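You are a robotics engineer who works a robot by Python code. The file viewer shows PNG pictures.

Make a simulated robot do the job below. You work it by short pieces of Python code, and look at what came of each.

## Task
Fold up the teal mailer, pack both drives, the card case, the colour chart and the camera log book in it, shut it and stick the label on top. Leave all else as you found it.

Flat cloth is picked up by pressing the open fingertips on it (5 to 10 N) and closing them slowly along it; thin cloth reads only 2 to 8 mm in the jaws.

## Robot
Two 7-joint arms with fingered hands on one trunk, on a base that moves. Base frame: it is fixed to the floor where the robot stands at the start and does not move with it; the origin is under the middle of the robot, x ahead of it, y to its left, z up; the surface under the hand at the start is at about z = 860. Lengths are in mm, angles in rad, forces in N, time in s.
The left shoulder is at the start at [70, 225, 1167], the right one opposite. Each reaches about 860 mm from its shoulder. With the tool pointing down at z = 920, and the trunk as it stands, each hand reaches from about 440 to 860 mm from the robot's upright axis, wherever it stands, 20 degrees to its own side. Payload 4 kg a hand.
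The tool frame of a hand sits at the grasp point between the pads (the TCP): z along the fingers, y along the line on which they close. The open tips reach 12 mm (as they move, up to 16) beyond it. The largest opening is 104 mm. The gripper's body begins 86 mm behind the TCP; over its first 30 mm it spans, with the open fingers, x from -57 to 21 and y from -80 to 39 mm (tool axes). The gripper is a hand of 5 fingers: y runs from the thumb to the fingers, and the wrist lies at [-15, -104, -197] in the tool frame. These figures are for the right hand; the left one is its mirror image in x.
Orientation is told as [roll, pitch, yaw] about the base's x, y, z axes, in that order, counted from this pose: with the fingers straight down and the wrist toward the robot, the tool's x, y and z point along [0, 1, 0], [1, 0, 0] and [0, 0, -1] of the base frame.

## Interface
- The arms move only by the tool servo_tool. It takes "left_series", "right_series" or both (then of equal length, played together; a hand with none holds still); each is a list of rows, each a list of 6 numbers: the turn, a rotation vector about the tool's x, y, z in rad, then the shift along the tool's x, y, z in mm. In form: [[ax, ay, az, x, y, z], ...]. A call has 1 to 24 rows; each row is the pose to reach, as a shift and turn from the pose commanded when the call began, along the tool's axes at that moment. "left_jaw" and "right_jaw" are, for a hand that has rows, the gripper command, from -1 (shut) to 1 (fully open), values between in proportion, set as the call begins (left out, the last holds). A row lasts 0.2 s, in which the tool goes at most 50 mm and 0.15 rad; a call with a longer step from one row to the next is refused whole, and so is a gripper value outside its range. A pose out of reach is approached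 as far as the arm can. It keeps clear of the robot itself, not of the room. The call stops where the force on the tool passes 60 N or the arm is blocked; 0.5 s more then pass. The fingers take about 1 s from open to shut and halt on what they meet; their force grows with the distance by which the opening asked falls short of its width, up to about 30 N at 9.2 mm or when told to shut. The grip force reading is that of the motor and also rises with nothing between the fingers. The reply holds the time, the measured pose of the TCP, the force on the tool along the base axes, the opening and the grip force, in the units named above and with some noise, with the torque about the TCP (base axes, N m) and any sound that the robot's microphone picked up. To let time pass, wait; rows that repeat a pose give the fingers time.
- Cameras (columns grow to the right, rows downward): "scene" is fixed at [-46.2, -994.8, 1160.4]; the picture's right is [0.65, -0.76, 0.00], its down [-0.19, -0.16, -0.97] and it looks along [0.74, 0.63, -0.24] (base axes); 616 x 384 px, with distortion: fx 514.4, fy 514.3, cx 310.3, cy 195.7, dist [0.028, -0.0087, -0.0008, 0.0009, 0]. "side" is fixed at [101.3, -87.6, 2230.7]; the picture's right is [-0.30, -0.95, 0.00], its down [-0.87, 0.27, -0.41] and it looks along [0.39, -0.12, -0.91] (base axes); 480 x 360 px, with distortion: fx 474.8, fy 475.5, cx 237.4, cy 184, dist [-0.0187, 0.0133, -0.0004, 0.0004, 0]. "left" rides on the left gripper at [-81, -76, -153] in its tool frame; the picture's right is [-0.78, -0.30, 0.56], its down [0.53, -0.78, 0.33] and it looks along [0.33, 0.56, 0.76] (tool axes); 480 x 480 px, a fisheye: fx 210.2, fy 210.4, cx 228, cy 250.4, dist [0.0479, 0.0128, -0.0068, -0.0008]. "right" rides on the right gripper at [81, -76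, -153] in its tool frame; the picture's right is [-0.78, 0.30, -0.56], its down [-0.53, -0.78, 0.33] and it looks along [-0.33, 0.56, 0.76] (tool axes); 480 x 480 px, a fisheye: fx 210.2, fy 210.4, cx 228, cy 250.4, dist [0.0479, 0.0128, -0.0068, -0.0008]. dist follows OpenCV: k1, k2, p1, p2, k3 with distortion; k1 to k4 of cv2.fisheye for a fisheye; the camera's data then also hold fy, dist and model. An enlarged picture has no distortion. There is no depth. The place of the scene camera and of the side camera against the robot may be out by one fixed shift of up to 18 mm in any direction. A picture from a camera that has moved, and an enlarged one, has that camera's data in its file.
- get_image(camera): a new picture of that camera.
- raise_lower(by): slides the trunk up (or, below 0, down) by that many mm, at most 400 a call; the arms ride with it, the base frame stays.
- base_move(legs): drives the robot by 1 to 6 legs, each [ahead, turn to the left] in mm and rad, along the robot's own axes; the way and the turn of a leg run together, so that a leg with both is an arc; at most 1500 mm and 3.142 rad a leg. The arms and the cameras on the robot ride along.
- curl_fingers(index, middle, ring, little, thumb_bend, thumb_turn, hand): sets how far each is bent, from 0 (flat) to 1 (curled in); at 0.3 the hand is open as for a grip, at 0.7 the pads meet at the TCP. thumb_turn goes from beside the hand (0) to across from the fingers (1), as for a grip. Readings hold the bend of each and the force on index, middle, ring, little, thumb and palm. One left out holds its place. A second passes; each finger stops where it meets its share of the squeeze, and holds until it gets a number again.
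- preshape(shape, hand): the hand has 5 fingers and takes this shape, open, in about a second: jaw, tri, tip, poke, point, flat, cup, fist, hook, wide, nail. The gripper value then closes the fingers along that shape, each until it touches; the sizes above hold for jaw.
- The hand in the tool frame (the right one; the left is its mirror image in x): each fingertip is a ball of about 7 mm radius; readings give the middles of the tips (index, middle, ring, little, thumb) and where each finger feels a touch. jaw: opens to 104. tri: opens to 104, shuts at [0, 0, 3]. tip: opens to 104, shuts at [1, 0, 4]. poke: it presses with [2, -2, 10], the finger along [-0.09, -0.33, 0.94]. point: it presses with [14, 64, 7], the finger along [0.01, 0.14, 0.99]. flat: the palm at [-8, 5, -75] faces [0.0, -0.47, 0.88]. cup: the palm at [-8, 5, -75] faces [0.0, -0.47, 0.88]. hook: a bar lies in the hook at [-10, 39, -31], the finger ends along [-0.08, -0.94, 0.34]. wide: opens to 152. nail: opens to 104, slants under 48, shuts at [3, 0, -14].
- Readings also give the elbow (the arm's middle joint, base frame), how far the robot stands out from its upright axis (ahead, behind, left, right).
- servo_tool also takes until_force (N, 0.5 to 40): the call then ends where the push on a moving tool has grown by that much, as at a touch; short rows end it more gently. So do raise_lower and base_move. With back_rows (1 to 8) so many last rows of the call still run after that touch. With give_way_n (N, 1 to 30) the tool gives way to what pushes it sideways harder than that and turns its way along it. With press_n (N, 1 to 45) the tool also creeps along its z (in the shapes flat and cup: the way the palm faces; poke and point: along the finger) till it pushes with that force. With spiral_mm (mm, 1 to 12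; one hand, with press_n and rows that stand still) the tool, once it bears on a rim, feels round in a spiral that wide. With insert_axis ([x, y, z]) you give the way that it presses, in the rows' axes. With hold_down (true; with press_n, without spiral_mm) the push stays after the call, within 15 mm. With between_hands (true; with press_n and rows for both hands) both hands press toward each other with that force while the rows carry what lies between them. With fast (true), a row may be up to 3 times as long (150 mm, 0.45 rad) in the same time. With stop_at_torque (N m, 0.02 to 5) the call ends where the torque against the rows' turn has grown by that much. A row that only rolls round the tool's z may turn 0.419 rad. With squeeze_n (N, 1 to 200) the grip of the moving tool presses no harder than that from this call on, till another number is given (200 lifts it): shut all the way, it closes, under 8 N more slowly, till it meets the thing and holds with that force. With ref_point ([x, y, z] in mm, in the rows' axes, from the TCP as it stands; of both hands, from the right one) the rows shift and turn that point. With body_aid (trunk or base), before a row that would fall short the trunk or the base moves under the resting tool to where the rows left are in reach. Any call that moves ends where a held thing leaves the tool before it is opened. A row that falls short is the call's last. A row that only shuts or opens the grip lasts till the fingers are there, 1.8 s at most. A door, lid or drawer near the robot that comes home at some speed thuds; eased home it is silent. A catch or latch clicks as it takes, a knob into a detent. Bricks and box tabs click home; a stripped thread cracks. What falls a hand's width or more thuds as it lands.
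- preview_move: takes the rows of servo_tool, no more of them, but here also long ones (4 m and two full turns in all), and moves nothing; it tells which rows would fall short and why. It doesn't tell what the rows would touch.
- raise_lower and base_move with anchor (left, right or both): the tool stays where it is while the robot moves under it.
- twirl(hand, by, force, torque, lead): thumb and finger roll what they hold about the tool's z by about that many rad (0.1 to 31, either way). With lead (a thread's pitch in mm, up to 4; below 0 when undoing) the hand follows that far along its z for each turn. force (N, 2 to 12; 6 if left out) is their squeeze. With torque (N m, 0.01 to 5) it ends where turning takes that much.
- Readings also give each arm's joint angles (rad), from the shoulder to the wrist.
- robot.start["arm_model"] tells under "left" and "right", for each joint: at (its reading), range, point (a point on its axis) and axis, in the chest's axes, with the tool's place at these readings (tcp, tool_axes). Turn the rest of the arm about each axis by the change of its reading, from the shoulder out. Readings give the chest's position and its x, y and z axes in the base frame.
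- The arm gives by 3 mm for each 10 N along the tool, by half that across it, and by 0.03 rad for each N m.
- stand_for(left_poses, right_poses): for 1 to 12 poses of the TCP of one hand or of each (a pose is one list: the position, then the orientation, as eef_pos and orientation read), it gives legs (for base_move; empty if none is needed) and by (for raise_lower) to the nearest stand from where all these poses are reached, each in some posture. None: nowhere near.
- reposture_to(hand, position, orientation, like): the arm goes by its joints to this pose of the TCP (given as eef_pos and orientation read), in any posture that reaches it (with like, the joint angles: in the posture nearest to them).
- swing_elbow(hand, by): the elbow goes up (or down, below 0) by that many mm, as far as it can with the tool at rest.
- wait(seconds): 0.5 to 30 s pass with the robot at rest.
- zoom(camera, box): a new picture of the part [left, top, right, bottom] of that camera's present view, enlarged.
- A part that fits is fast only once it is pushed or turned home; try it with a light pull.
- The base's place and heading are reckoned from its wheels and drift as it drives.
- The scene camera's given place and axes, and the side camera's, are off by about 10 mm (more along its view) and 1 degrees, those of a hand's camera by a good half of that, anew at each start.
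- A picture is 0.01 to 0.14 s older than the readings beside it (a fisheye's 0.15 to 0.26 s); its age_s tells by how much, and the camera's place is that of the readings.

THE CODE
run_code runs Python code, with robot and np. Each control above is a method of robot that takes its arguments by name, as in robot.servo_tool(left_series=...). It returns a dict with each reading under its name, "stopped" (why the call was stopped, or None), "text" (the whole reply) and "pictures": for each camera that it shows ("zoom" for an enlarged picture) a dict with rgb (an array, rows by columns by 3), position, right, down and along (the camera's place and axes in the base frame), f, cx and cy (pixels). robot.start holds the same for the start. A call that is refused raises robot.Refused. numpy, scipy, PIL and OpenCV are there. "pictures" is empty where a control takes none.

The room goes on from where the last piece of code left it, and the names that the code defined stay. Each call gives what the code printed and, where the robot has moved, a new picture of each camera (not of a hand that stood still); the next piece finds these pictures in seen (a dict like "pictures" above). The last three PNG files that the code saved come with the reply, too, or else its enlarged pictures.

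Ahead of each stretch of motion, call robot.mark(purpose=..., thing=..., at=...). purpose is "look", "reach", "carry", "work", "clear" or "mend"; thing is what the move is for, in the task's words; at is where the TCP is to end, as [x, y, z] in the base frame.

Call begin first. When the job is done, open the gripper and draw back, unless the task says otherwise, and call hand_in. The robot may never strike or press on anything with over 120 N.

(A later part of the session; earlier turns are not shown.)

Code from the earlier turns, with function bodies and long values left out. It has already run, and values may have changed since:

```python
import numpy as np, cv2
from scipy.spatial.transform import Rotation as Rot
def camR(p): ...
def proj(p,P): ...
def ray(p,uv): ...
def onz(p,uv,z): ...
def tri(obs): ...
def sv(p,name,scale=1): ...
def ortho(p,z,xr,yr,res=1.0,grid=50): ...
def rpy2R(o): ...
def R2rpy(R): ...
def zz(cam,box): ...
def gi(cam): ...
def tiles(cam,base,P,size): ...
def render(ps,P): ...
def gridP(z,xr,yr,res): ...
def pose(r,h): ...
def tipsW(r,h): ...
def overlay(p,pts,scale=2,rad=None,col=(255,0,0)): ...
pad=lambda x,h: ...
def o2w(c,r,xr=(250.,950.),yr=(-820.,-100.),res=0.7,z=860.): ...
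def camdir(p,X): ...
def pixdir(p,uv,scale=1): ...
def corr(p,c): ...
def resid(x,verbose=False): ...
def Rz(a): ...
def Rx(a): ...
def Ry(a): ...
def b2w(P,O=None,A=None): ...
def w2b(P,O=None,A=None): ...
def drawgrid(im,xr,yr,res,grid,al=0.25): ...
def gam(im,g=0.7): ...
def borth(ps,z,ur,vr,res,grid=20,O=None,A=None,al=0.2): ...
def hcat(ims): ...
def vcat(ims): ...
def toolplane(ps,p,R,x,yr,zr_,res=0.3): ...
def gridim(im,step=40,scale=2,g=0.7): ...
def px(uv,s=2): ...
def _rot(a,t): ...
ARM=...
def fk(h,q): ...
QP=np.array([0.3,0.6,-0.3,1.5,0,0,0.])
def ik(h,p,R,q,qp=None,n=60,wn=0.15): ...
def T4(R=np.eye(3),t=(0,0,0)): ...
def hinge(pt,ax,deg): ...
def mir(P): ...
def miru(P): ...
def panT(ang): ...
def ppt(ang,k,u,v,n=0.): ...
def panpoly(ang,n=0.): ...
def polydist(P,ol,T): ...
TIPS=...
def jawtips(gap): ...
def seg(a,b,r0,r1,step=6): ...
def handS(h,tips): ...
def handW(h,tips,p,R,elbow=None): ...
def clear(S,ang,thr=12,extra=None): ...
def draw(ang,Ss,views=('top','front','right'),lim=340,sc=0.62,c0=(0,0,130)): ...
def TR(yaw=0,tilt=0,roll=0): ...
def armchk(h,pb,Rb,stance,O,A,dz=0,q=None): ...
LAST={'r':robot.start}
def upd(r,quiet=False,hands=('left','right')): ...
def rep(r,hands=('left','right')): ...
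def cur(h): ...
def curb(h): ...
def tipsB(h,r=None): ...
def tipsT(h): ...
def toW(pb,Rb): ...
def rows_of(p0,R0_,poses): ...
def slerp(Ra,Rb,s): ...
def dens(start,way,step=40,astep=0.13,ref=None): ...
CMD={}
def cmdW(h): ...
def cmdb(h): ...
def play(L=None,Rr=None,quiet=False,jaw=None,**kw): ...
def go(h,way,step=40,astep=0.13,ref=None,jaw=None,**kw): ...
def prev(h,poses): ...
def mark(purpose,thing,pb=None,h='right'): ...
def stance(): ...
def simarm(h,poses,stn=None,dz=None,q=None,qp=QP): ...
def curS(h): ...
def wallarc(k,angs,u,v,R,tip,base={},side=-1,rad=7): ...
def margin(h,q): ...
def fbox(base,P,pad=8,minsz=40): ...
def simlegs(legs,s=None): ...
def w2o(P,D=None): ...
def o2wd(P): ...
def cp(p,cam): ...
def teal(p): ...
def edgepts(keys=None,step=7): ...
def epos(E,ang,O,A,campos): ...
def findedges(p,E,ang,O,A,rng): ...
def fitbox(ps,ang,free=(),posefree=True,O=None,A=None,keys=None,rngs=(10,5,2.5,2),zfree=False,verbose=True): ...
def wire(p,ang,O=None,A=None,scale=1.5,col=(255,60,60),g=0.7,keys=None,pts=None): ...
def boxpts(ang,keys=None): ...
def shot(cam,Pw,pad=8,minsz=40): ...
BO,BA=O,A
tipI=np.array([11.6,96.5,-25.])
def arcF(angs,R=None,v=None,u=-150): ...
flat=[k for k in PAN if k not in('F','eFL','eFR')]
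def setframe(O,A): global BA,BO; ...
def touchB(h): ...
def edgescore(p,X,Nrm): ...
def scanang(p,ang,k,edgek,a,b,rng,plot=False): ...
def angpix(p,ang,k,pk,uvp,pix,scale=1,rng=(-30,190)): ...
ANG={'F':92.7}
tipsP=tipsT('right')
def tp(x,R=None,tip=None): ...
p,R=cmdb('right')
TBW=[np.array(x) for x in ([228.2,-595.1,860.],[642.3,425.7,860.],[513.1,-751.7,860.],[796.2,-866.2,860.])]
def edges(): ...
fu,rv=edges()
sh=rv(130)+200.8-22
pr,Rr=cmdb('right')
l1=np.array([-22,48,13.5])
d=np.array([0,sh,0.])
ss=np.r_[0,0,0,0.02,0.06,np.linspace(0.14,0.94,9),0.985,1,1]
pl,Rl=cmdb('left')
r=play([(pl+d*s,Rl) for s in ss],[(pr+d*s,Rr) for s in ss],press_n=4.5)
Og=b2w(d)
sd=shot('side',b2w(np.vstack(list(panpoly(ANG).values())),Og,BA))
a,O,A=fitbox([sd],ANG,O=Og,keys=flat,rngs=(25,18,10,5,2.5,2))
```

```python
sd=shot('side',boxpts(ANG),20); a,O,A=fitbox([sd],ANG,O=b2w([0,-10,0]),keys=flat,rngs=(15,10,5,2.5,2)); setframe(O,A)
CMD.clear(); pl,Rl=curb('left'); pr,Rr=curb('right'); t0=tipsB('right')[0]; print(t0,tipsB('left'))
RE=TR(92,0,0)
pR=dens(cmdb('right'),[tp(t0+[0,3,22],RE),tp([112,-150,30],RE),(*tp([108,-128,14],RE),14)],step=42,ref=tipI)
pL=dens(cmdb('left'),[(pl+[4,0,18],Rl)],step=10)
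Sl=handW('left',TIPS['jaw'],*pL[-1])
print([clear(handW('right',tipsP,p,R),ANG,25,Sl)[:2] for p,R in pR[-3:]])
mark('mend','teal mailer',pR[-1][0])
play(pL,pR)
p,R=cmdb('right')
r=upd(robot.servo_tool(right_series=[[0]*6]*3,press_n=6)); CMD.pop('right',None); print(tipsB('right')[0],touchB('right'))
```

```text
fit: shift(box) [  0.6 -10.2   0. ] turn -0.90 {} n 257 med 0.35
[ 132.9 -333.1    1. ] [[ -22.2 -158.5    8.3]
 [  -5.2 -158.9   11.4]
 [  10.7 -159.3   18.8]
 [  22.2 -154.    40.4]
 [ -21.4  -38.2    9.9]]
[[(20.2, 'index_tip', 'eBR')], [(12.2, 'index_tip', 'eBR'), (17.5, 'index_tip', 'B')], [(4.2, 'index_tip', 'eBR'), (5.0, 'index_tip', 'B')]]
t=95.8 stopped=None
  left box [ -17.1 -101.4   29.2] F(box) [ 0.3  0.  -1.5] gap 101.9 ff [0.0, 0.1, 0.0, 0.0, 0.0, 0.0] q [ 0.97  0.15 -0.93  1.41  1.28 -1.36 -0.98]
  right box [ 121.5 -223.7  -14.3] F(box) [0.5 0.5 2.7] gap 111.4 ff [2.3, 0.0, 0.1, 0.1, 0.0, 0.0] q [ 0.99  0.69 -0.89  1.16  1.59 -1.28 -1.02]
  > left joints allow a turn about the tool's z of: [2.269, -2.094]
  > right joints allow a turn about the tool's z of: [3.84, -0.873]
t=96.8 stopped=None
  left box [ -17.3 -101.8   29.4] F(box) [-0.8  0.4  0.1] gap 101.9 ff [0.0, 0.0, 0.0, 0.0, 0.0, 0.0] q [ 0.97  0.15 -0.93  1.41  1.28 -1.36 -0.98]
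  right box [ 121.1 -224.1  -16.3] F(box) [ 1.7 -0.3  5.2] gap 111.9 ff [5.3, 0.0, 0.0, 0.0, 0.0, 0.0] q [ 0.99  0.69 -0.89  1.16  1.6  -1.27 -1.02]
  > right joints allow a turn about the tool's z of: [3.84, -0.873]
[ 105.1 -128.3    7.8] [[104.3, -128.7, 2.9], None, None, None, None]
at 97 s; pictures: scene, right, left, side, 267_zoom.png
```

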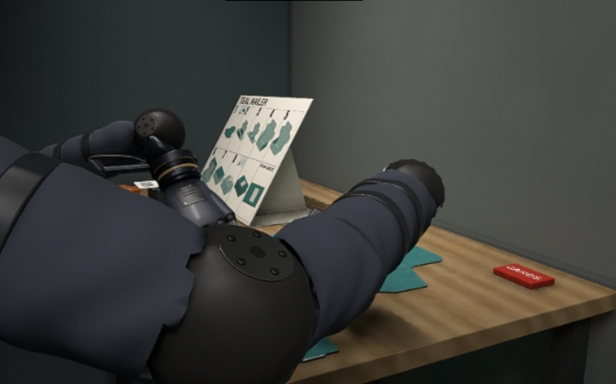

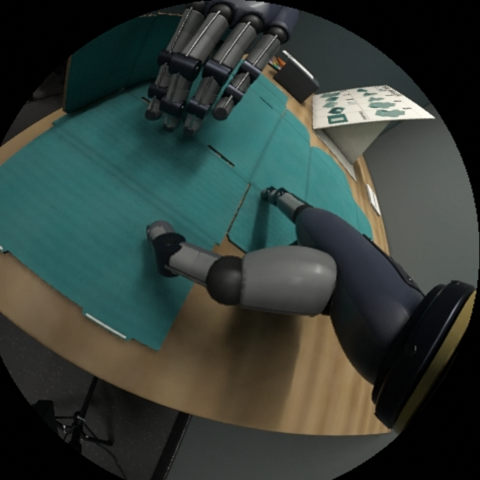

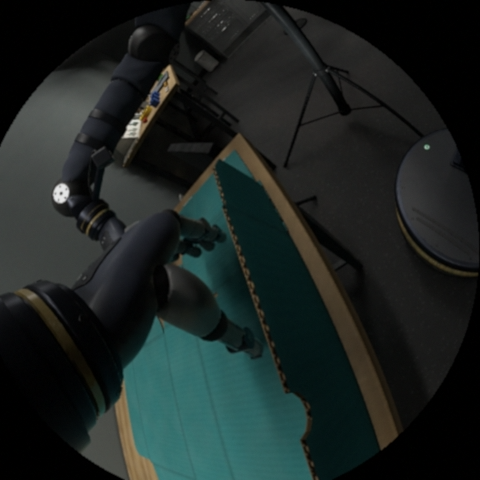

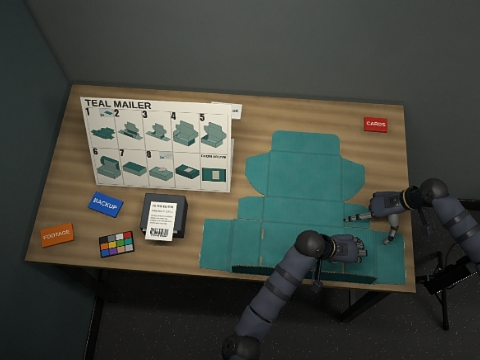

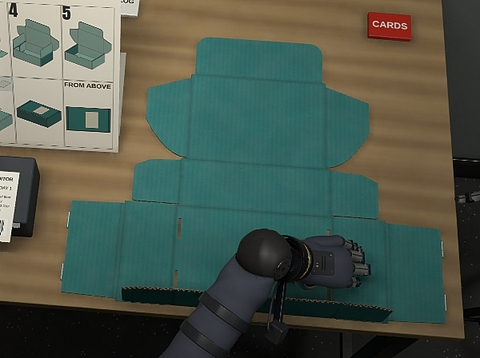

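```python
lib6=r'''
def measW(h):
    "measured pose less the arm's give"
    r=LAST['r']; p,R=cur(h); F=np.array(r.get(h+'_mean force',r[h+'_wrist_force'])); T=np.array(r[h+'_wrist_torque'])
    if np.linalg.norm(F)<1.5: return p,R
    return p-R@((R.T@F)*[.15,.15,.3]),Rot.from_rotvec(-0.03*T).as_matrix()@R
def cmdW(h): return CMD[h] if h in CMD else measW(h)
def fuse(h,tgt,keepR_only=False):
    p,R=measW(h); da=np.linalg.norm(Rot.from_matrix(tgt[1].T@R).as_rotvec())
    F=np.linalg.norm(LAST['r'][h+'_wrist_force']); w=0.5 if F<2 else 0.15
    Rn=slerp(tgt[1],R,w) if da<0.025+0.002*F else R
    pn=p if keepR_only or np.linalg.norm(p-tgt[0])>2.5+0.1*F else tgt[0]+(p-tgt[0])*w
    CMD[h]=(pn,Rn)
def play(L=None,Rr=None,quiet=False,jaw=None,**kw):
    seqs={h:[toW(*x) for x in s] for h,s in (('left',L),('right',Rr)) if s}
    n=max(len(s) for s in seqs.values())
    for h in seqs: seqs[h]=seqs[h]+[seqs[h][-1]]*(n-len(seqs[h]))
    nch=int(np.ceil(n/24)); sz=int(np.ceil(n/nch))
    for i in range(0,n,sz):
        a=dict(kw)
        for h,s in seqs.items():
            a[h+'_series']=rows_of(*cmdW(h),s[i:i+sz])
            if jaw and h in jaw and i==0: a[h+'_jaw']=jaw[h]
        r=robot.servo_tool(**a); upd(r,True)
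        for h,s in seqs.items(): fuse(h,s[min(i+sz,n)-1],r['stopped'] is not None or 'press_n' in kw or 'give_way_n' in kw)
        if r['stopped']: break
    if not quiet: rep(r)
    return r
def press(h,F,n=4,**kw):
    x=[cmdb(h)]*n
    return play(x if h=='left' else None,x if h=='right' else None,press_n=F,**kw)
def rep(r,hands=('left','right')):
    print('t=%.1f stopped=%s'%(r['time_s'],r['stopped']))
    for h in hands:
        p,R=pose(r,h); F=np.array(r.get(h+'_mean force',r[h+'_wrist_force']))@Rz(BA)
        print(' ',h[0].upper(),w2b(p),'F',F,'gap',r[h+'_finger_gap'],'ff',r[h+'_finger forces'],'q',np.array2string(np.array(r[h+'_joint angles']),precision=2))
    known=('time_s','left_','right_','trunk travel','robot x','stands out','chest ','left joints','right joints','stopped in')
    for l in r['text'].split('\n'):
        if l.strip() and not l.startswith(known): print('  >',l)
'''
open('lib6.py','w').write(lib6); exec(lib6); CMD.clear()
fu,rv=edges(); sh=rv(130)+200.8-24; print(sh,fu(0),fu(sh))
pr,Rr=cmdb('right'); d=np.array([0,sh,0.]); pr0=pr.copy()
mark('work','teal mailer',pr+d)
r=play(Rr=[(pr+[0,-x,0],Rr) for x in (2,6,12,20,28,36,44,50)],press_n=6)
sd=shot('side',boxpts(ANG),30); a,O,A=fitbox([sd],ANG,O=b2w([0,-45,0]),keys=flat,rngs=(25,15,10,5,2.5,2))
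print(w2b(O),tipsB('right')[0],r['right_wrist_torque'])
```

```text
-148.8475325433924 -97.44311297399715 -97.14264200230004
t=98.8 stopped=None
  L [ -17.6 -101.5   30.3] F [ 0.5 -0.1  0.2] gap 101.9 ff [0.0, 0.1, 0.0, 0.0, 0.1, 0.0] q [ 0.97  0.15 -0.93  1.41  1.28 -1.36 -0.98]
  R [ 119.2 -272.9  -18.1] F [-1.2  1.4  6.1] gap 112.0 ff [6.7, 0.0, 0.1, 0.1, 0.0, 0.0] q [ 0.94  0.78 -0.84  1.18  1.65 -1.3  -1.1 ]
fit: shift(box) [-1.8 15.2  0. ] turn -0.47 {} n 253 med 0.34
[ -1.8 -29.8   0. ] [ 102.8 -176.8    7.4] [0.59, -0.19, 0.15]
at 99 s; pictures: scene, right, side, 272_zoom.png
```

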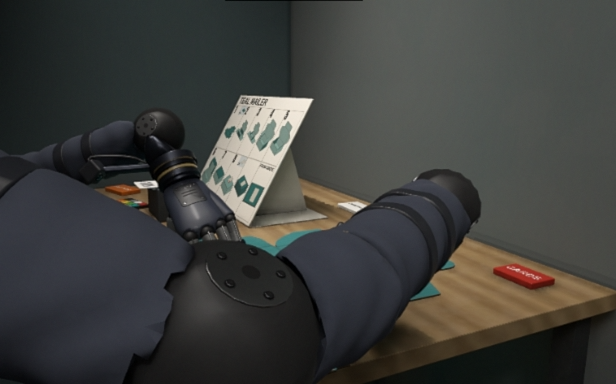

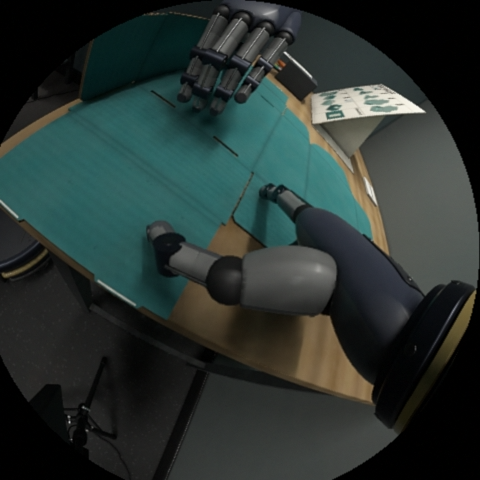

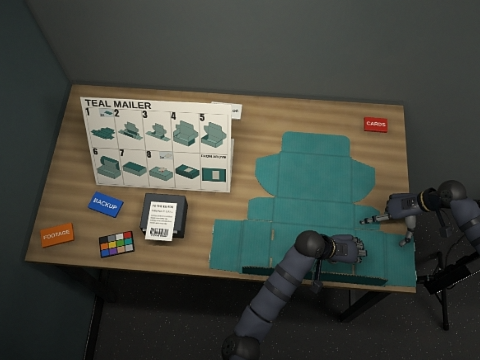

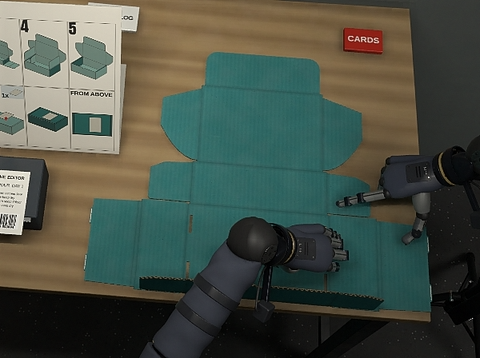

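```python
def fitnow(guess=(0,0,0),ang=None,keys=None,cams=('side',),rngs=(20,12,6,2.5,2),free=(),apply=True,pad=25):
    ang=ANG if ang is None else ang; Og=b2w([guess[0],guess[1],0]); Ag=BA+np.radians(guess[2])
    Pw=b2w(np.vstack(list(panpoly(ang).values())),Og,Ag); ps=[shot(c,Pw,pad) for c in cams]
    a,O,A=fitbox(ps,ang,O=Og,A=Ag,keys=keys,rngs=rngs,free=free,verbose=True)
    print('   moved',w2b(O)[:2],'%.2f deg'%np.degrees(A-BA))
    if apply: setframe(O,A)
    return a,ps
setframe(O,A)
pr,Rr=cmdb('right'); t0=tipsB('right')[0]; print(t0)
r=play(Rr=[(pr,Rr)]*2+[(pr+[0,-x,0],Rr) for x in np.arange(2,51,4)],press_n=10)
t1=tipsB('right')[0]; print(t1,r['right_bend'],touchB('right'))
a,ps=fitnow((0,-40,0),keys=flat); print(tipsB('right')[0]); fu,rv=edges(); print('left to go',rv(130)+200.8-24)
```

```text
[ 105.9 -146.2    7.4]
t=102.3 stopped=None
  L [-15.  -71.8  30.4] F [0.  0.  0.1] gap 101.9 ff [0.0, 0.0, 0.0, 0.0, 0.0, 0.0] q [ 0.97  0.15 -0.93  1.41  1.28 -1.36 -0.98]
  R [ 124.9 -290.8  -21. ] F [ 3.   1.8 11.3] gap 111.9 ff [10.6, 0.0, 0.0, 0.0, 0.8, 0.1] q [ 0.89  0.86 -0.79  1.16  1.71 -1.32 -1.19]
[ 106.7 -194.2    8. ] [0.0, 1.0, 1.0, 1.0, 0.48, 0.33] [[106.1, -193.0, 3.6], None, None, None, [43.1, -306.9, 4.5]]
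fit: shift(box) [ 7.6 10.9  0. ] turn -2.01 {} n 250 med 0.41
   moved [  7.6 -29.1] -2.01 deg
[ 104.8 -161.5    8. ]
left to go -84.53481518531163
at 102 s; pictures: scene, right, side, 275_zoom.png
```

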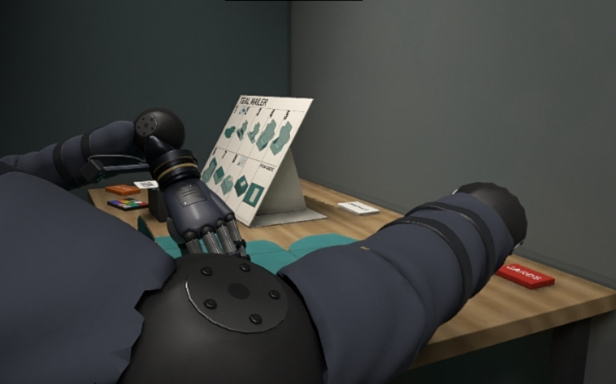

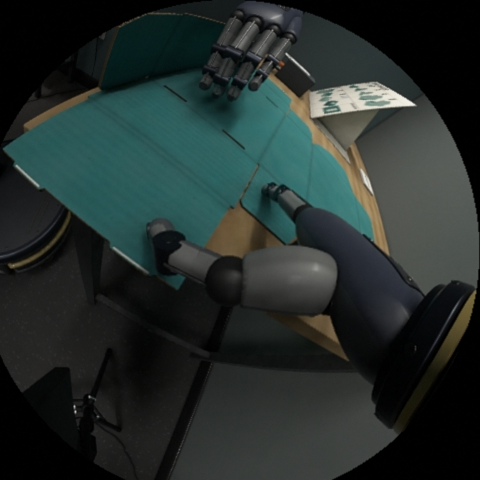

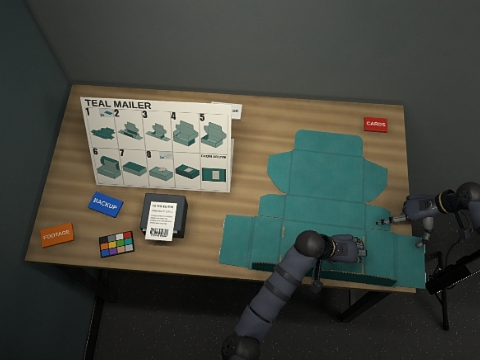

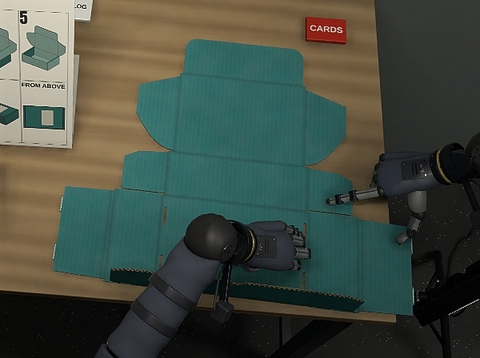

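```python
RE=TR(94,-4,0); t0=tipsB('right')[0]
mark('work','teal mailer',tp([96,-90-125,8],RE)[0])
go('right',[tp(t0+[0,4,13],RE),tp([96,-95,20],RE),(*tp([96,-90,12],RE),10)],step=35,ref=tipI,quiet=True)
r=press('right',8,3,quiet=True); pr,Rr=cmdb('right'); print(tipsB('right')[0],r['right_finger forces'])
r=play(Rr=[(pr+[0,-x,0],Rr) for x in np.r_[2,6,np.arange(12,121,7),124,126]],press_n=8)
a,ps=fitnow((0,-80,0),keys=flat,rngs=(30,20,12,6,2.5,2)); print(tipsB('right')[0]); fu,rv=edges(); print('overhang',200.8+rv(130),fu(0))
sv(wire(ps[0],ANG,scale=2),'a.png')
```

```text
[ 95.8 -89.1   7.8] [1.2, 0.0, 0.0, 0.1, 0.0, 0.1]
t=110.1 stopped=None
  L [-20.8 -44.   28.6] F [-0.2  0.5  0. ] gap 101.9 ff [0.0, 0.1, 0.0, 0.0, 0.0, 0.1] q [ 0.97  0.15 -0.93  1.41  1.28 -1.36 -0.98]
  R [ 117.8 -314.9  -12.8] F [2.1 0.7 9.3] gap 108.0 ff [8.3, 0.0, 0.0, 0.0, 0.0, 0.1] q [ 0.83  0.98 -0.74  1.25  1.71 -1.37 -1.19]
fit: shift(box) [1.1 2.3 0. ] turn 0.10 {} n 239 med 0.47
   moved [  1.1 -77.7] 0.10 deg
[  93.1 -143.3    6.4]
overhang 17.04541986276479 -100.53147515044502
at 110 s; pictures: scene, right, side, a.png
```

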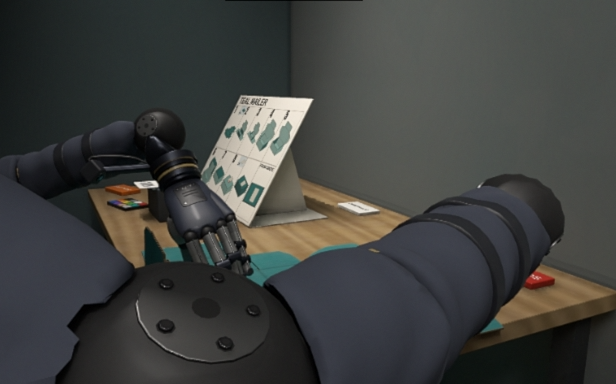

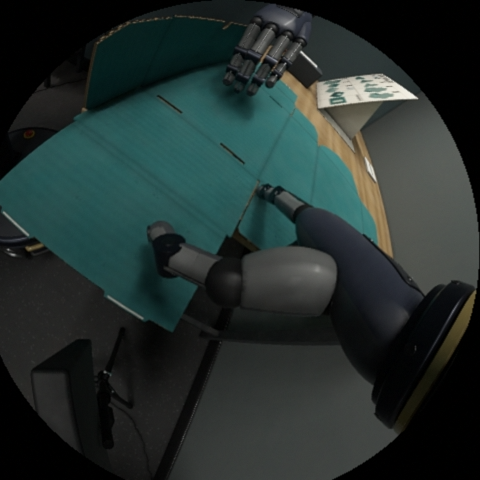

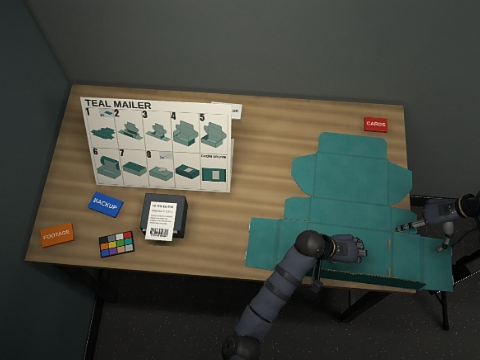

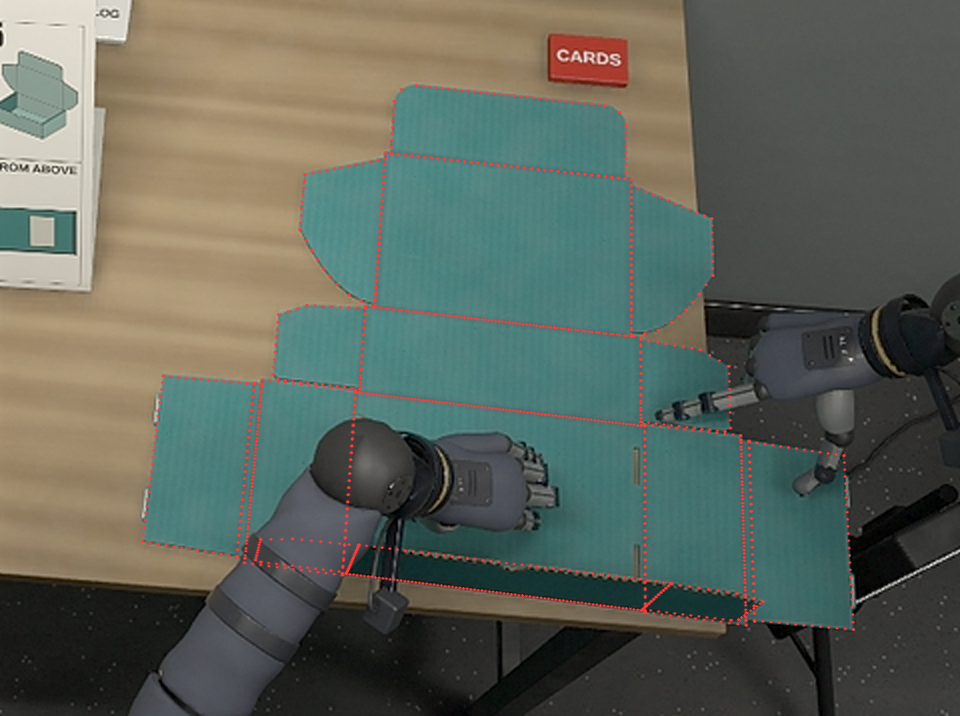

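```python
def tabledist(S):
    fu,rv=edges(); out=[]
    for n,s in S.items():
        du=np.maximum(fu(s[:,1])-s[:,0],0); dv=np.maximum(rv(s[:,0])-s[:,1],0); dz=np.maximum(np.maximum(s[:,2],-35-s[:,2]),0)
        out.append((round(float((np.sqrt(du**2+dv**2+dz**2)-s[:,3]).min()),1),n,'table'))
    return out
def chk(h,tips,p,R,ang,thr=10,extra=None,el=None,skip=()):
    S=handW(h,tips,p,R,el); c=clear(S,ang,thr,extra)+[x for x in tabledist(S) if x[0]<thr]
    return [x for x in sorted(c) if (x[1],x[2]) not in skip]
RH=TR(-88,1.3,12); ph=np.array([-22,46,13.])
SlH=handW('left',TIPS['jaw'],ph,RH)
path=[((128,-215,25),TR(100,6,8),0,0),((136,-222,0),TR(104,14,10),0,0),((138,-212,-17),TR(104,16,10),0,0),((138,-195.5,-17),TR(104,16,10),0,0),((138,-195.5,-4),TR(104,16,10),0,5),((138,-194,11),TR(102,16,8),2,14),((141,-165,15),TR(99,16,5),6,22),((143,-138,20),TR(96,16,2),17,20),((143,-116,26),TR(95,18,0),30,18)]
for B,R in ((42,TR(96,22,0)),(55,TR(98,24,0)),(70,TR(100,22,0)),(85,TR(101,16,0)),(100,TR(102,10,0)),(114,TR(102,6,0)),(126,TR(102,4,0))):
    path.append((tuple(ppt({'B':B},'B',146,-113,-8.6)),R,B,0))
poses=[tp(x,R) for x,R,B,e in path]
o=simarm('right',dens(cmdb('right'),poses[:1])+poses[1:])[-len(poses):]
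for (x,R,B,e),(p,_),(q,er,el) in zip(path,poses,o):
    print(B,np.round(x),np.array2string(q,precision=1),round(er),el,chk('right',tipsP,p,R,{**ANG,'B':B,'eBR':e,'lid':-4 if 0<B<80 else 0},8,SlH,el)[:5])
print(prev('right',poses))
```

```text
0 [ 128 -215   25] [ 1.1  0.7 -0.6  0.4  1.6 -1.8 -1.7] 0 [ -93.4 -383.5  210.2] []
0 [ 136 -222    0] [ 1.   0.7 -0.6  0.4  1.6 -1.9 -1.8] 59 [-100.1 -386.2  194.4] []
0 [ 138 -212  -17] [ 1.   0.7 -0.5  0.4  1.6 -1.9 -1.8] 71 [-102.9 -381.8  183.3] []
0 [ 138. -196.  -17.] [ 1.   0.7 -0.5  0.4  1.6 -1.9 -1.8] 66 [-101.4 -373.4  179.8] [(4.8, 'index', 'eBR'), (5.1, 'index_tip', 'table'), (7.1, 'index_tip', 'eBR')]
0 [ 138. -196.   -4.] [ 1.   0.7 -0.4  0.4  1.5 -1.9 -1.8] 60 [ -99.7 -372.7  183.3] [(-0.5, 'index', 'eBR'), (0.8, 'index_tip', 'eBR'), (5.1, 'index_tip', 'table')]
2 [ 138 -194   11] [ 1.   0.7 -0.4  0.4  1.5 -1.8 -1.8] 40 [ -99.2 -373.5  185. ] [(-0.8, 'index', 'eBR'), (-0.2, 'index_tip', 'eBR')]
6 [ 141 -165   15] [ 1.3  0.6 -0.4  0.1  1.4 -1.7 -2. ] 65 [ -70.8 -322.4  236. ] [(-2.8, 'index', 'eBR'), (-0.2, 'index_tip', 'eBR'), (4.3, 'thumb_tip', 'iR')]
17 [ 143 -138   20] [ 2.9 -0.4 -0.3  0.1  1.6 -1.2 -3. ] 2087 [-402.4 -140.5  609. ] [(-7.6, 'index', 'eBR'), (-3.8, 'index_tip', 'eBR'), (0.3, 'thumb_tip', 'iR'), (6.3, 'index_tip', 'B')]
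30 [ 143 -116   26] [ 2.9 -0.1  0.2  0.1  2.1 -2.  -3. ] 2010 [-359.  -233.2  633.5] [(-4.3, 'index', 'eBR'), (-2.5, 'index', 'B'), (-1.7, 'thumb_tip', 'iR'), (-1.1, 'index_tip', 'B'), (-0.9, 'index_tip', 'eBR')]
42 [ 135. -113.   38.] [ 2.9 -0.1 -0.3  0.1  1.5 -2.  -3. ] 1861 [-361.3 -226.7  632.8] [(-10.4, 'index', 'eBR'), (-3.5, 'thumb_tip', 'iR'), (-2.9, 'index', 'B'), (-2.2, 'thumb_tip', 'sR'), (-1.2, 'index_tip', 'B')]
55 [ 126. -113.   49.] [ 2.9 -0.4 -0.3  0.1  1.5 -1.7 -3. ] 1931 [-402.5 -139.8  608.7] [(-4.8, 'index', 'eBR'), (-1.5, 'index', 'B'), (-0.5, 'index_tip', 'B'), (0.7, 'index_tip', 'eBR'), (4.1, 'thumb_tip', 'iR')]
70 [ 112. -113.   59.] [ 2.9 -0.4 -0.1  0.1  1.8 -1.9 -3. ] 1967 [-401.3 -144.4  610.7] [(-0.4, 'index', 'eBR'), (-0.3, 'index', 'B'), (0.1, 'index_tip', 'B'), (1.3, 'index_tip', 'eBR')]
85 [  96. -113.   65.] [ 2.9 -0.4 -0.1  0.1  1.7 -2.  -3. ] 1910 [-401.7 -143.3  610.3] [(0.2, 'index_tip', 'B'), (0.8, 'index', 'B'), (0.8, 'index', 'eBR'), (1.9, 'index_tip', 'eBR')]
100 [  79. -113.   66.] [ 2.9 -0.4 -0.2  0.1  1.6 -2.  -3. ] 1849 [-402.2 -141.5  609.5] [(0.2, 'index_tip', 'B'), (2.4, 'index', 'B'), (2.4, 'index', 'eBR'), (2.8, 'index_tip', 'eBR')]
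114 [  63. -113.   64.] [ 2.9 -0.4 -0.3  0.1  1.5 -1.9 -3. ] 1812 [-402.5 -139.9  608.7] [(0.2, 'index_tip', 'B'), (3.6, 'index_tip', 'eBR'), (4.0, 'index', 'B'), (4.0, 'index', 'eBR')]
126 [  51. -113.   59.] [ 2.9 -0.4 -0.3  0.1  1.6 -1.8 -3. ] 1862 [-402.3 -141.2  609.3] [(0.2, 'index_tip', 'B'), (4.2, 'index_tip', 'eBR'), (5.2, 'index', 'B'), (5.2, 'index', 'eBR')]
right hand would fall short: row 2, 3, 4, 5, 6, 7 (row 2: the arm is stretched; short by 34.0 mm and 0.122 rad; another posture of the arm reaches the last pose; with body_aid the robot looks for a place from which the rows are in reach)
right fingertips at the last pose, as now bent (base frame): [[371.0, -617.0, 916.0], [376.0, -725.0, 942.0], [389.0, -731.0, 947.0], [400.0, -734.0, 951.0], [289.0, -709.0, 917.0]]
at 110 s; pictures: scene, side
```

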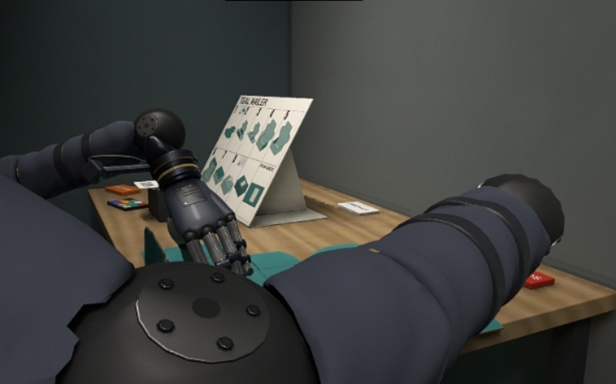

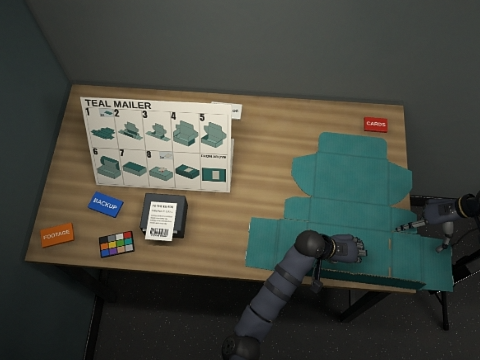

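```python
def ik(h,p,R,q,qp=None,n=60,wn=0.15):
    m=ARM[h]; q=np.array(q,float); mid=m['rng'].mean(1); hw=(m['rng'][:,1]-m['rng'][:,0])/2; W=np.array([1,1,1,0,0,0,0.])
    for it in range(n):
        pc,Rc,P,A=fk(h,q); e=np.r_[(p-pc)/300,Rot.from_matrix(R@Rc.T).as_rotvec()]
        J=np.vstack([np.cross(A,pc-P).T/300,A.T]); Ji=J.T@np.linalg.inv(J@J.T+(2e-4+0.3*e@e)*np.eye(6)); dq=Ji@e
        if qp is not None and it<n-10:
            nv=np.linalg.svd(J)[2][-1]; z=(q-mid)/hw; z[3]=0; dq+=nv*(nv@(W*(qp-q)-3*z**7))*wn
        elif np.linalg.norm(e)<1e-4: break
        dq*=min(1,0.25/max(np.abs(dq).max(),1e-9)); q=np.clip(q+dq,m['rng'][:,0]+.02,m['rng'][:,1]-.02)
    pc,Rc,P,A=fk(h,q)
    return q,np.linalg.norm(p-pc)+300*np.linalg.norm(Rot.from_matrix(R@Rc.T).as_rotvec()),P
QP[:3]=[0.8,0.8,-0.9]
x,y,hd=stance(); stn=(x+90*np.cos(hd),y+90*np.sin(hd),hd)
path=[((128,-215,25),TR(97,4,8),0,0),((136,-222,0),TR(100,12,12),0,0),((138,-212,-17),TR(100,14,12),0,0),((138,-195.5,-17),TR(100,14,12),0,0),((138,-195.5,-4),TR(100,14,12),0,5),((138,-194,11),TR(99,14,12),2,14),((141,-165,15),TR(98,14,10),6,22),((143,-138,21),TR(97,15,8),20,22),((141,-116,29),TR(97,16,8),34,18)]
for B,R in ((46,TR(98,20,8)),(58,TR(100,22,6)),(71,TR(101,20,4)),(85,TR(102,16,2)),(100,TR(102,10,0)),(114,TR(102,6,0)),(126,TR(102,4,0))):
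    path.append((tuple(ppt({'B':B},'B',146,-113,-8.6)),R,B,0))
poses=[tp(x,R) for x,R,B,e in path]
o=simarm('right',[cmdb('right')]*2+dens(cmdb('right'),poses[:1])+poses[1:],stn)[-len(poses):]
for (x,R,B,e),(p,_),(q,er,el) in zip(path,poses,o):
    print(B,np.round(x),np.array2string(q,precision=1),round(er),el,chk('right',tipsP,p,R,{**ANG,'B':B,'eBR':e,'lid':-4 if 0<B<80 else 0},8,SlH,el,skip=[(a,b) for a in('index','index_tip') for b in('B','eBR')])[:5])
print(simarm('left',[(ph,RH)]*3,stn)[-1])
```

```text
0 [ 128 -215   25] [ 0.7  1.2 -0.8  1.2  2.  -1.5 -1.4] 0 [-100.2 -481.3  216.4] []
0 [ 136 -222    0] [ 0.8  1.  -0.8  0.8  2.1 -1.7 -1.6] 0 [ -74.9 -442.8  187.8] []
0 [ 138 -212  -17] [ 0.8  1.  -0.8  0.8  2.1 -1.6 -1.7] 0 [ -70.3 -430.2  176.7] []
0 [ 138. -196.  -17.] [ 0.8  1.  -0.8  0.8  2.1 -1.6 -1.6] 0 [ -70.7 -429.4  174.7] [(5.1, 'index_tip', 'table')]
0 [ 138. -196.   -4.] [ 0.8  1.  -0.8  0.8  2.1 -1.6 -1.6] 0 [ -72.4 -435.2  180.1] [(5.1, 'index_tip', 'table')]
2 [ 138 -194   11] [ 0.8  1.  -0.8  0.9  2.1 -1.6 -1.6] 0 [ -77.7 -445.1  186.4] [(7.3, 'thumb_tip', 'iR')]
6 [ 141 -165   15] [ 0.7  1.  -0.8  1.   2.1 -1.5 -1.5] 0 [ -80.2 -446.9  184.7] [(4.7, 'thumb_tip', 'iR')]
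20 [ 143 -138   21] [ 0.7  1.  -0.8  1.1  2.1 -1.4 -1.5] 0 [ -82.3 -447.5  181.8] [(5.2, 'thumb_tip', 'iR')]
34 [ 141 -116   29] [ 0.7  1.  -0.7  1.2  2.1 -1.4 -1.4] 0 [ -80.9 -444.2  179.1] [(6.6, 'index', 'fR')]
46 [ 132. -113.   42.] [ 0.7  1.  -0.7  1.2  2.2 -1.4 -1.4] 0 [ -86.3 -448.1  175.9] [(5.8, 'index', 'fR')]
58 [ 123. -113.   52.] [ 0.6  1.  -0.7  1.2  2.2 -1.4 -1.5] 0 [ -90.3 -452.2  175.8] [(7.2, 'index', 'fR')]
71 [ 111. -113.   60.] [ 0.6  1.1 -0.7  1.3  2.2 -1.4 -1.5] 0 [ -96.5 -463.9  185.5] [(7.8, 'index', 'fR')]
85 [  96. -113.   65.] [ 0.6  1.2 -0.7  1.4  2.2 -1.3 -1.4] 0 [-103.1 -477.1  200.3] []
100 [  79. -113.   66.] [ 0.6  1.2 -0.7  1.6  2.1 -1.2 -1.3] 0 [-112.  -492.5  221. ] []
114 [  63. -113.   64.] [ 0.7  1.3 -0.7  1.7  2.  -1.2 -1.2] 0 [-117.8 -500.9  234. ] []
126 [  51. -113.   59.] [ 0.7  1.3 -0.8  1.7  2.  -1.2 -1.2] 0 [-122.8 -506.5  242.1] []
(array([ 0.9,  0.3, -1. ,  1.8,  1.3, -1.3, -0.8]), np.float64(0.0027422560096138074), array([-275.3,  347.7,  112.4]))
at 110 s; pictures: none, as the robot has not moved
```

```python
t0=tipsB('right')[0]
pR=dens(cmdb('right'),[tp(t0+[0,0,16],RE),tp((122,-205,28),TR(95,0,4))],step=30,ref=tipI)
pL=dens(cmdb('left'),[(ph+[0,0,9],RH)],step=6)
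mark('reach','back wall of the teal mailer',poses[3][0])
play(pL,pR,quiet=True)
r=upd(robot.base_move(legs=[[90,0]],anchor='both')); CMD.clear(); print(stance())
mark('work','base of the teal mailer',ph,'left')
go('left',[(ph+[0,0,1],RH)],step=5,quiet=True)
r=press('left',18,5,hold_down=True); print(touchB('left'),r['left_bend'])
a,ps=fitnow(keys=flat,rngs=(6,3,2),apply=False)
pr_=cp(gi('right'),'right'); a,O,A=fitbox([pr_],ANG,keys=flat,rngs=(8,4,2)); 
pr_=shot('right',boxpts(ANG,['eBR','fR'])); a,O,A=fitbox([pr_],ANG,keys=flat,rngs=(8,4,2),zfree=True)
fu,rv=edges()
sv(wire(pr_,ANG,scale=2,pts=[[u,rv(u),0] for u in range(60,300,10)]),'a.png')
```

```text
t=113.8 stopped=None
  L [-17.8  46.3  23.5] F [-0.6  0.1  0.2] gap 101.9 ff [0.0, 0.0, 0.0, 0.2, 0.0, 0.0] q [ 0.86  0.26 -0.96  1.76  1.24 -1.39 -0.81]
  R [ 140.8 -300.2    0.9] F [ 1.   0.4 -0.2] gap 112.8 ff [0.1, 0.0, 0.1, 0.0, 0.0, 0.0] q [ 0.62  1.26 -0.66  1.36  1.97 -1.41 -1.34]
[-57.4, -355.9, -0.032]
t=116.3 stopped=None
  L [-22.7  45.4  10.4] F [-3.3  0.8 13.2] gap 100.9 ff [2.9, 5.8, 0.0, 0.1, 9.9, 0.0] q [ 0.83  0.27 -0.97  1.76  1.22 -1.36 -0.85]
  R [ 139.6 -301.3    2. ] F [-0.   0.  -0.1] gap 112.8 ff [0.1, 0.0, 0.0, 0.1, 0.0, 0.0] q [ 0.62  1.26 -0.66  1.36  1.97 -1.41 -1.34]
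[[-26.4, -12.8, 2.6], [-11.8, -16.8, 2.5], None, None, [-24.0, 105.5, 2.6]] [0.3, 0.3, 0.3, 0.3, 0.22, 0.97]
fit: shift(box) [ 2.9 -5.1  0. ] turn 0.80 {} n 245 med 0.50
   moved [ 2.9 -5.1] 0.80 deg
fit: shift(box) [ 1.7 -9.9  0. ] turn 0.80 {} n 139 med 0.61
fit: shift(box) [ 4.2 -2.6 -1.4] turn 0.67 {} n 68 med 0.21
at 116 s; pictures: scene, right, left, side, a.png
```

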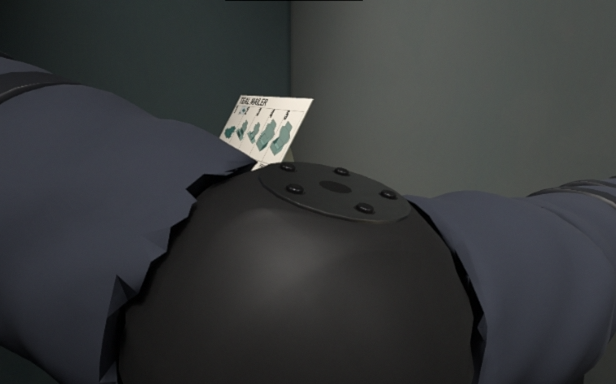

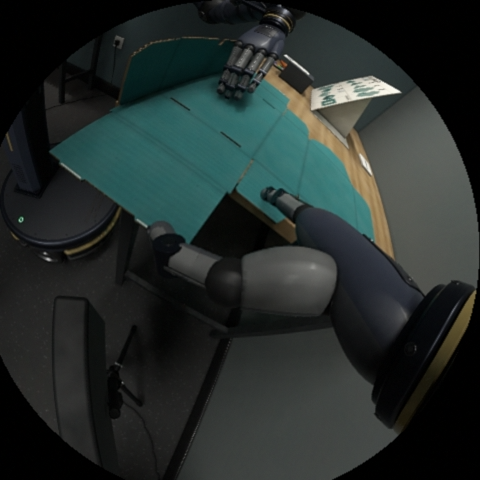

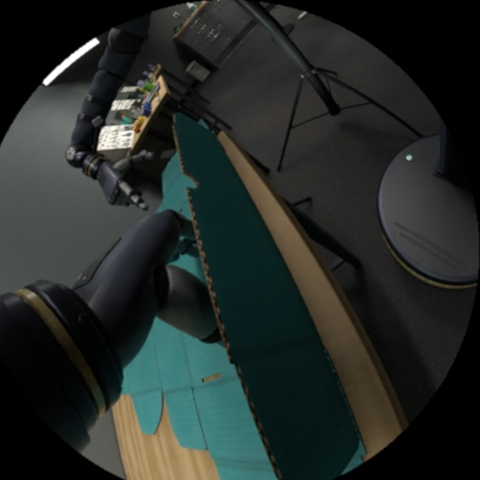

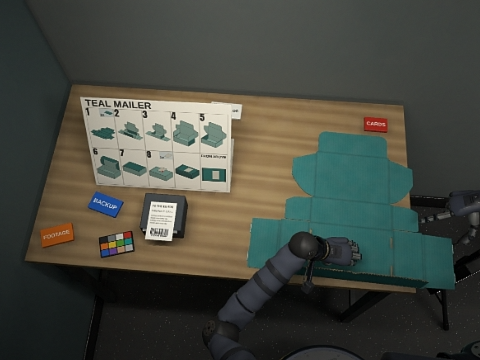

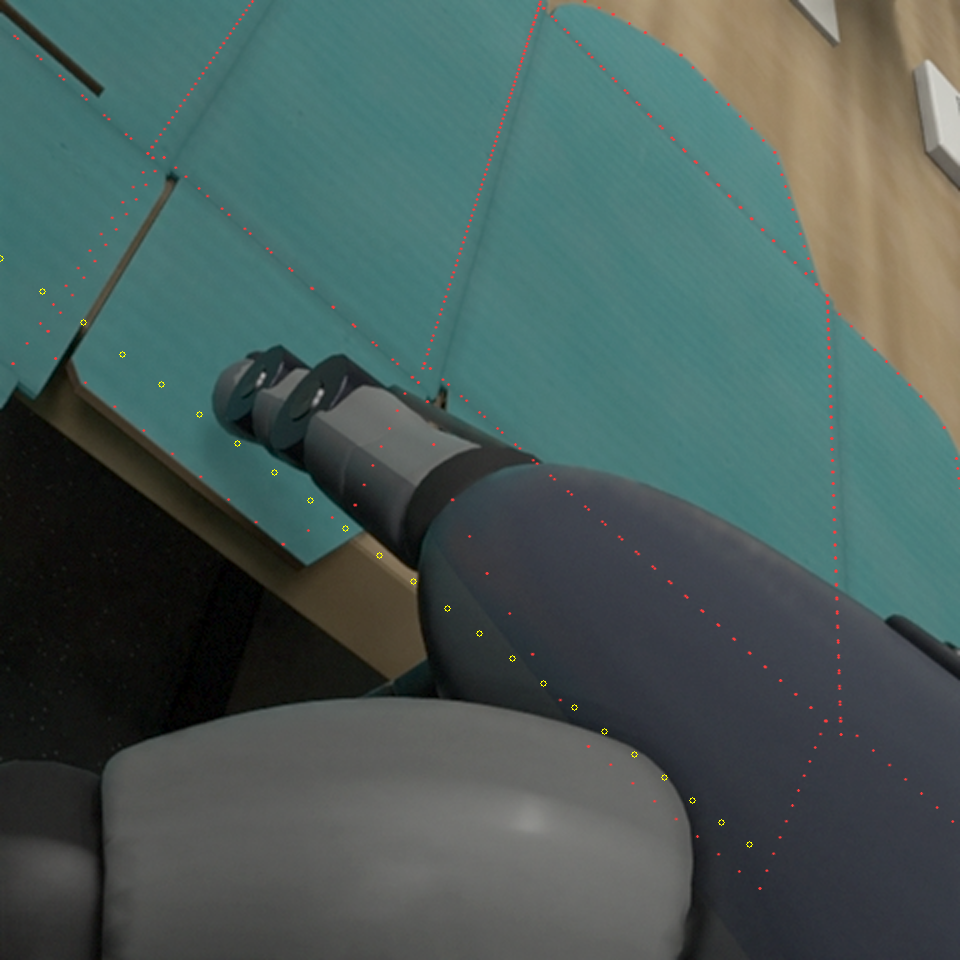

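```python
setframe(b2w([3.5,-3.8,0]),BA+np.radians(.75)); fu,rv=edges(); print(rv(138))
path[3]=((138,-194.5,-17),)+path[3][1:]; path[4]=((138,-194.5,-4),)+path[4][1:]; path[5]=((138,-192,11),)+path[5][1:]
poses=[tp(x,R) for x,R,B,e in path]
mark('reach','back wall of the teal mailer',poses[3][0])
r=go('right',[tp((132,-220,18),TR(98,7,9)),poses[1],(*poses[2],14),(*poses[3],10)],step=22,ref=tipI); print(tipsB('right')[0])
mark('work','back wall of the teal mailer',poses[-1][0])
r=go('right',[(*poses[4],7),(*poses[5],8),(*poses[6],11),(*poses[7],11),(*poses[8],11)],ref=tipI); print(tipsB('right')[0],touchB('right'),r['right_bend'])
an={**ANG,'B':34,'eBR':18}
pr_=shot('right',boxpts(an,['eBR','fR','B'])); sd=shot('side',boxpts(an))
sv(hcat([wire(pr_,an,scale=1.5),wire(sd,an,scale=1.7)]),'a.png')
```

```text
-181.15654305271485
t=119.1 stopped=None
  L [-24.3  49.5  11.8] F [-3.4  1.1 19.3] gap 101.7 ff [8.4, 1.7, 0.1, 0.0, 8.0, 0.0] q [ 0.83  0.27 -0.96  1.76  1.23 -1.36 -0.85]
  R [ 155.7 -279.9  -66.9] F [ 0.6 -0.7  0.1] gap 112.8 ff [0.0, 0.0, 0.0, 0.0, 0.0, 0.0] q [ 0.77  0.91 -0.68  0.73  1.97 -1.68 -1.66]
[ 138.6 -193.9  -18.4]
t=122.4 stopped=None
  L [-24.1  50.2  11.6] F [-3.   3.1 17.5] gap 92.7 ff [10.8, 0.0, 0.0, 0.1, 8.9, 0.1] q [ 0.83  0.27 -0.96  1.76  1.23 -1.36 -0.85]
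  R [ 156.8 -199.3  -23.1] F [ 0.5 -2.4  1.1] gap 110.0 ff [2.2, 0.0, 0.1, 0.0, 0.0, 0.0] q [ 0.7   0.96 -0.63  1.09  2.03 -1.48 -1.41]
[ 142.4 -118.5   21. ] [[145.1, -109.5, 20.7], None, None, None, None] [0.05, 1.0, 1.0, 1.0, 0.49, 0.34]
at 123 s; pictures: scene, right, left, side, a.png
```

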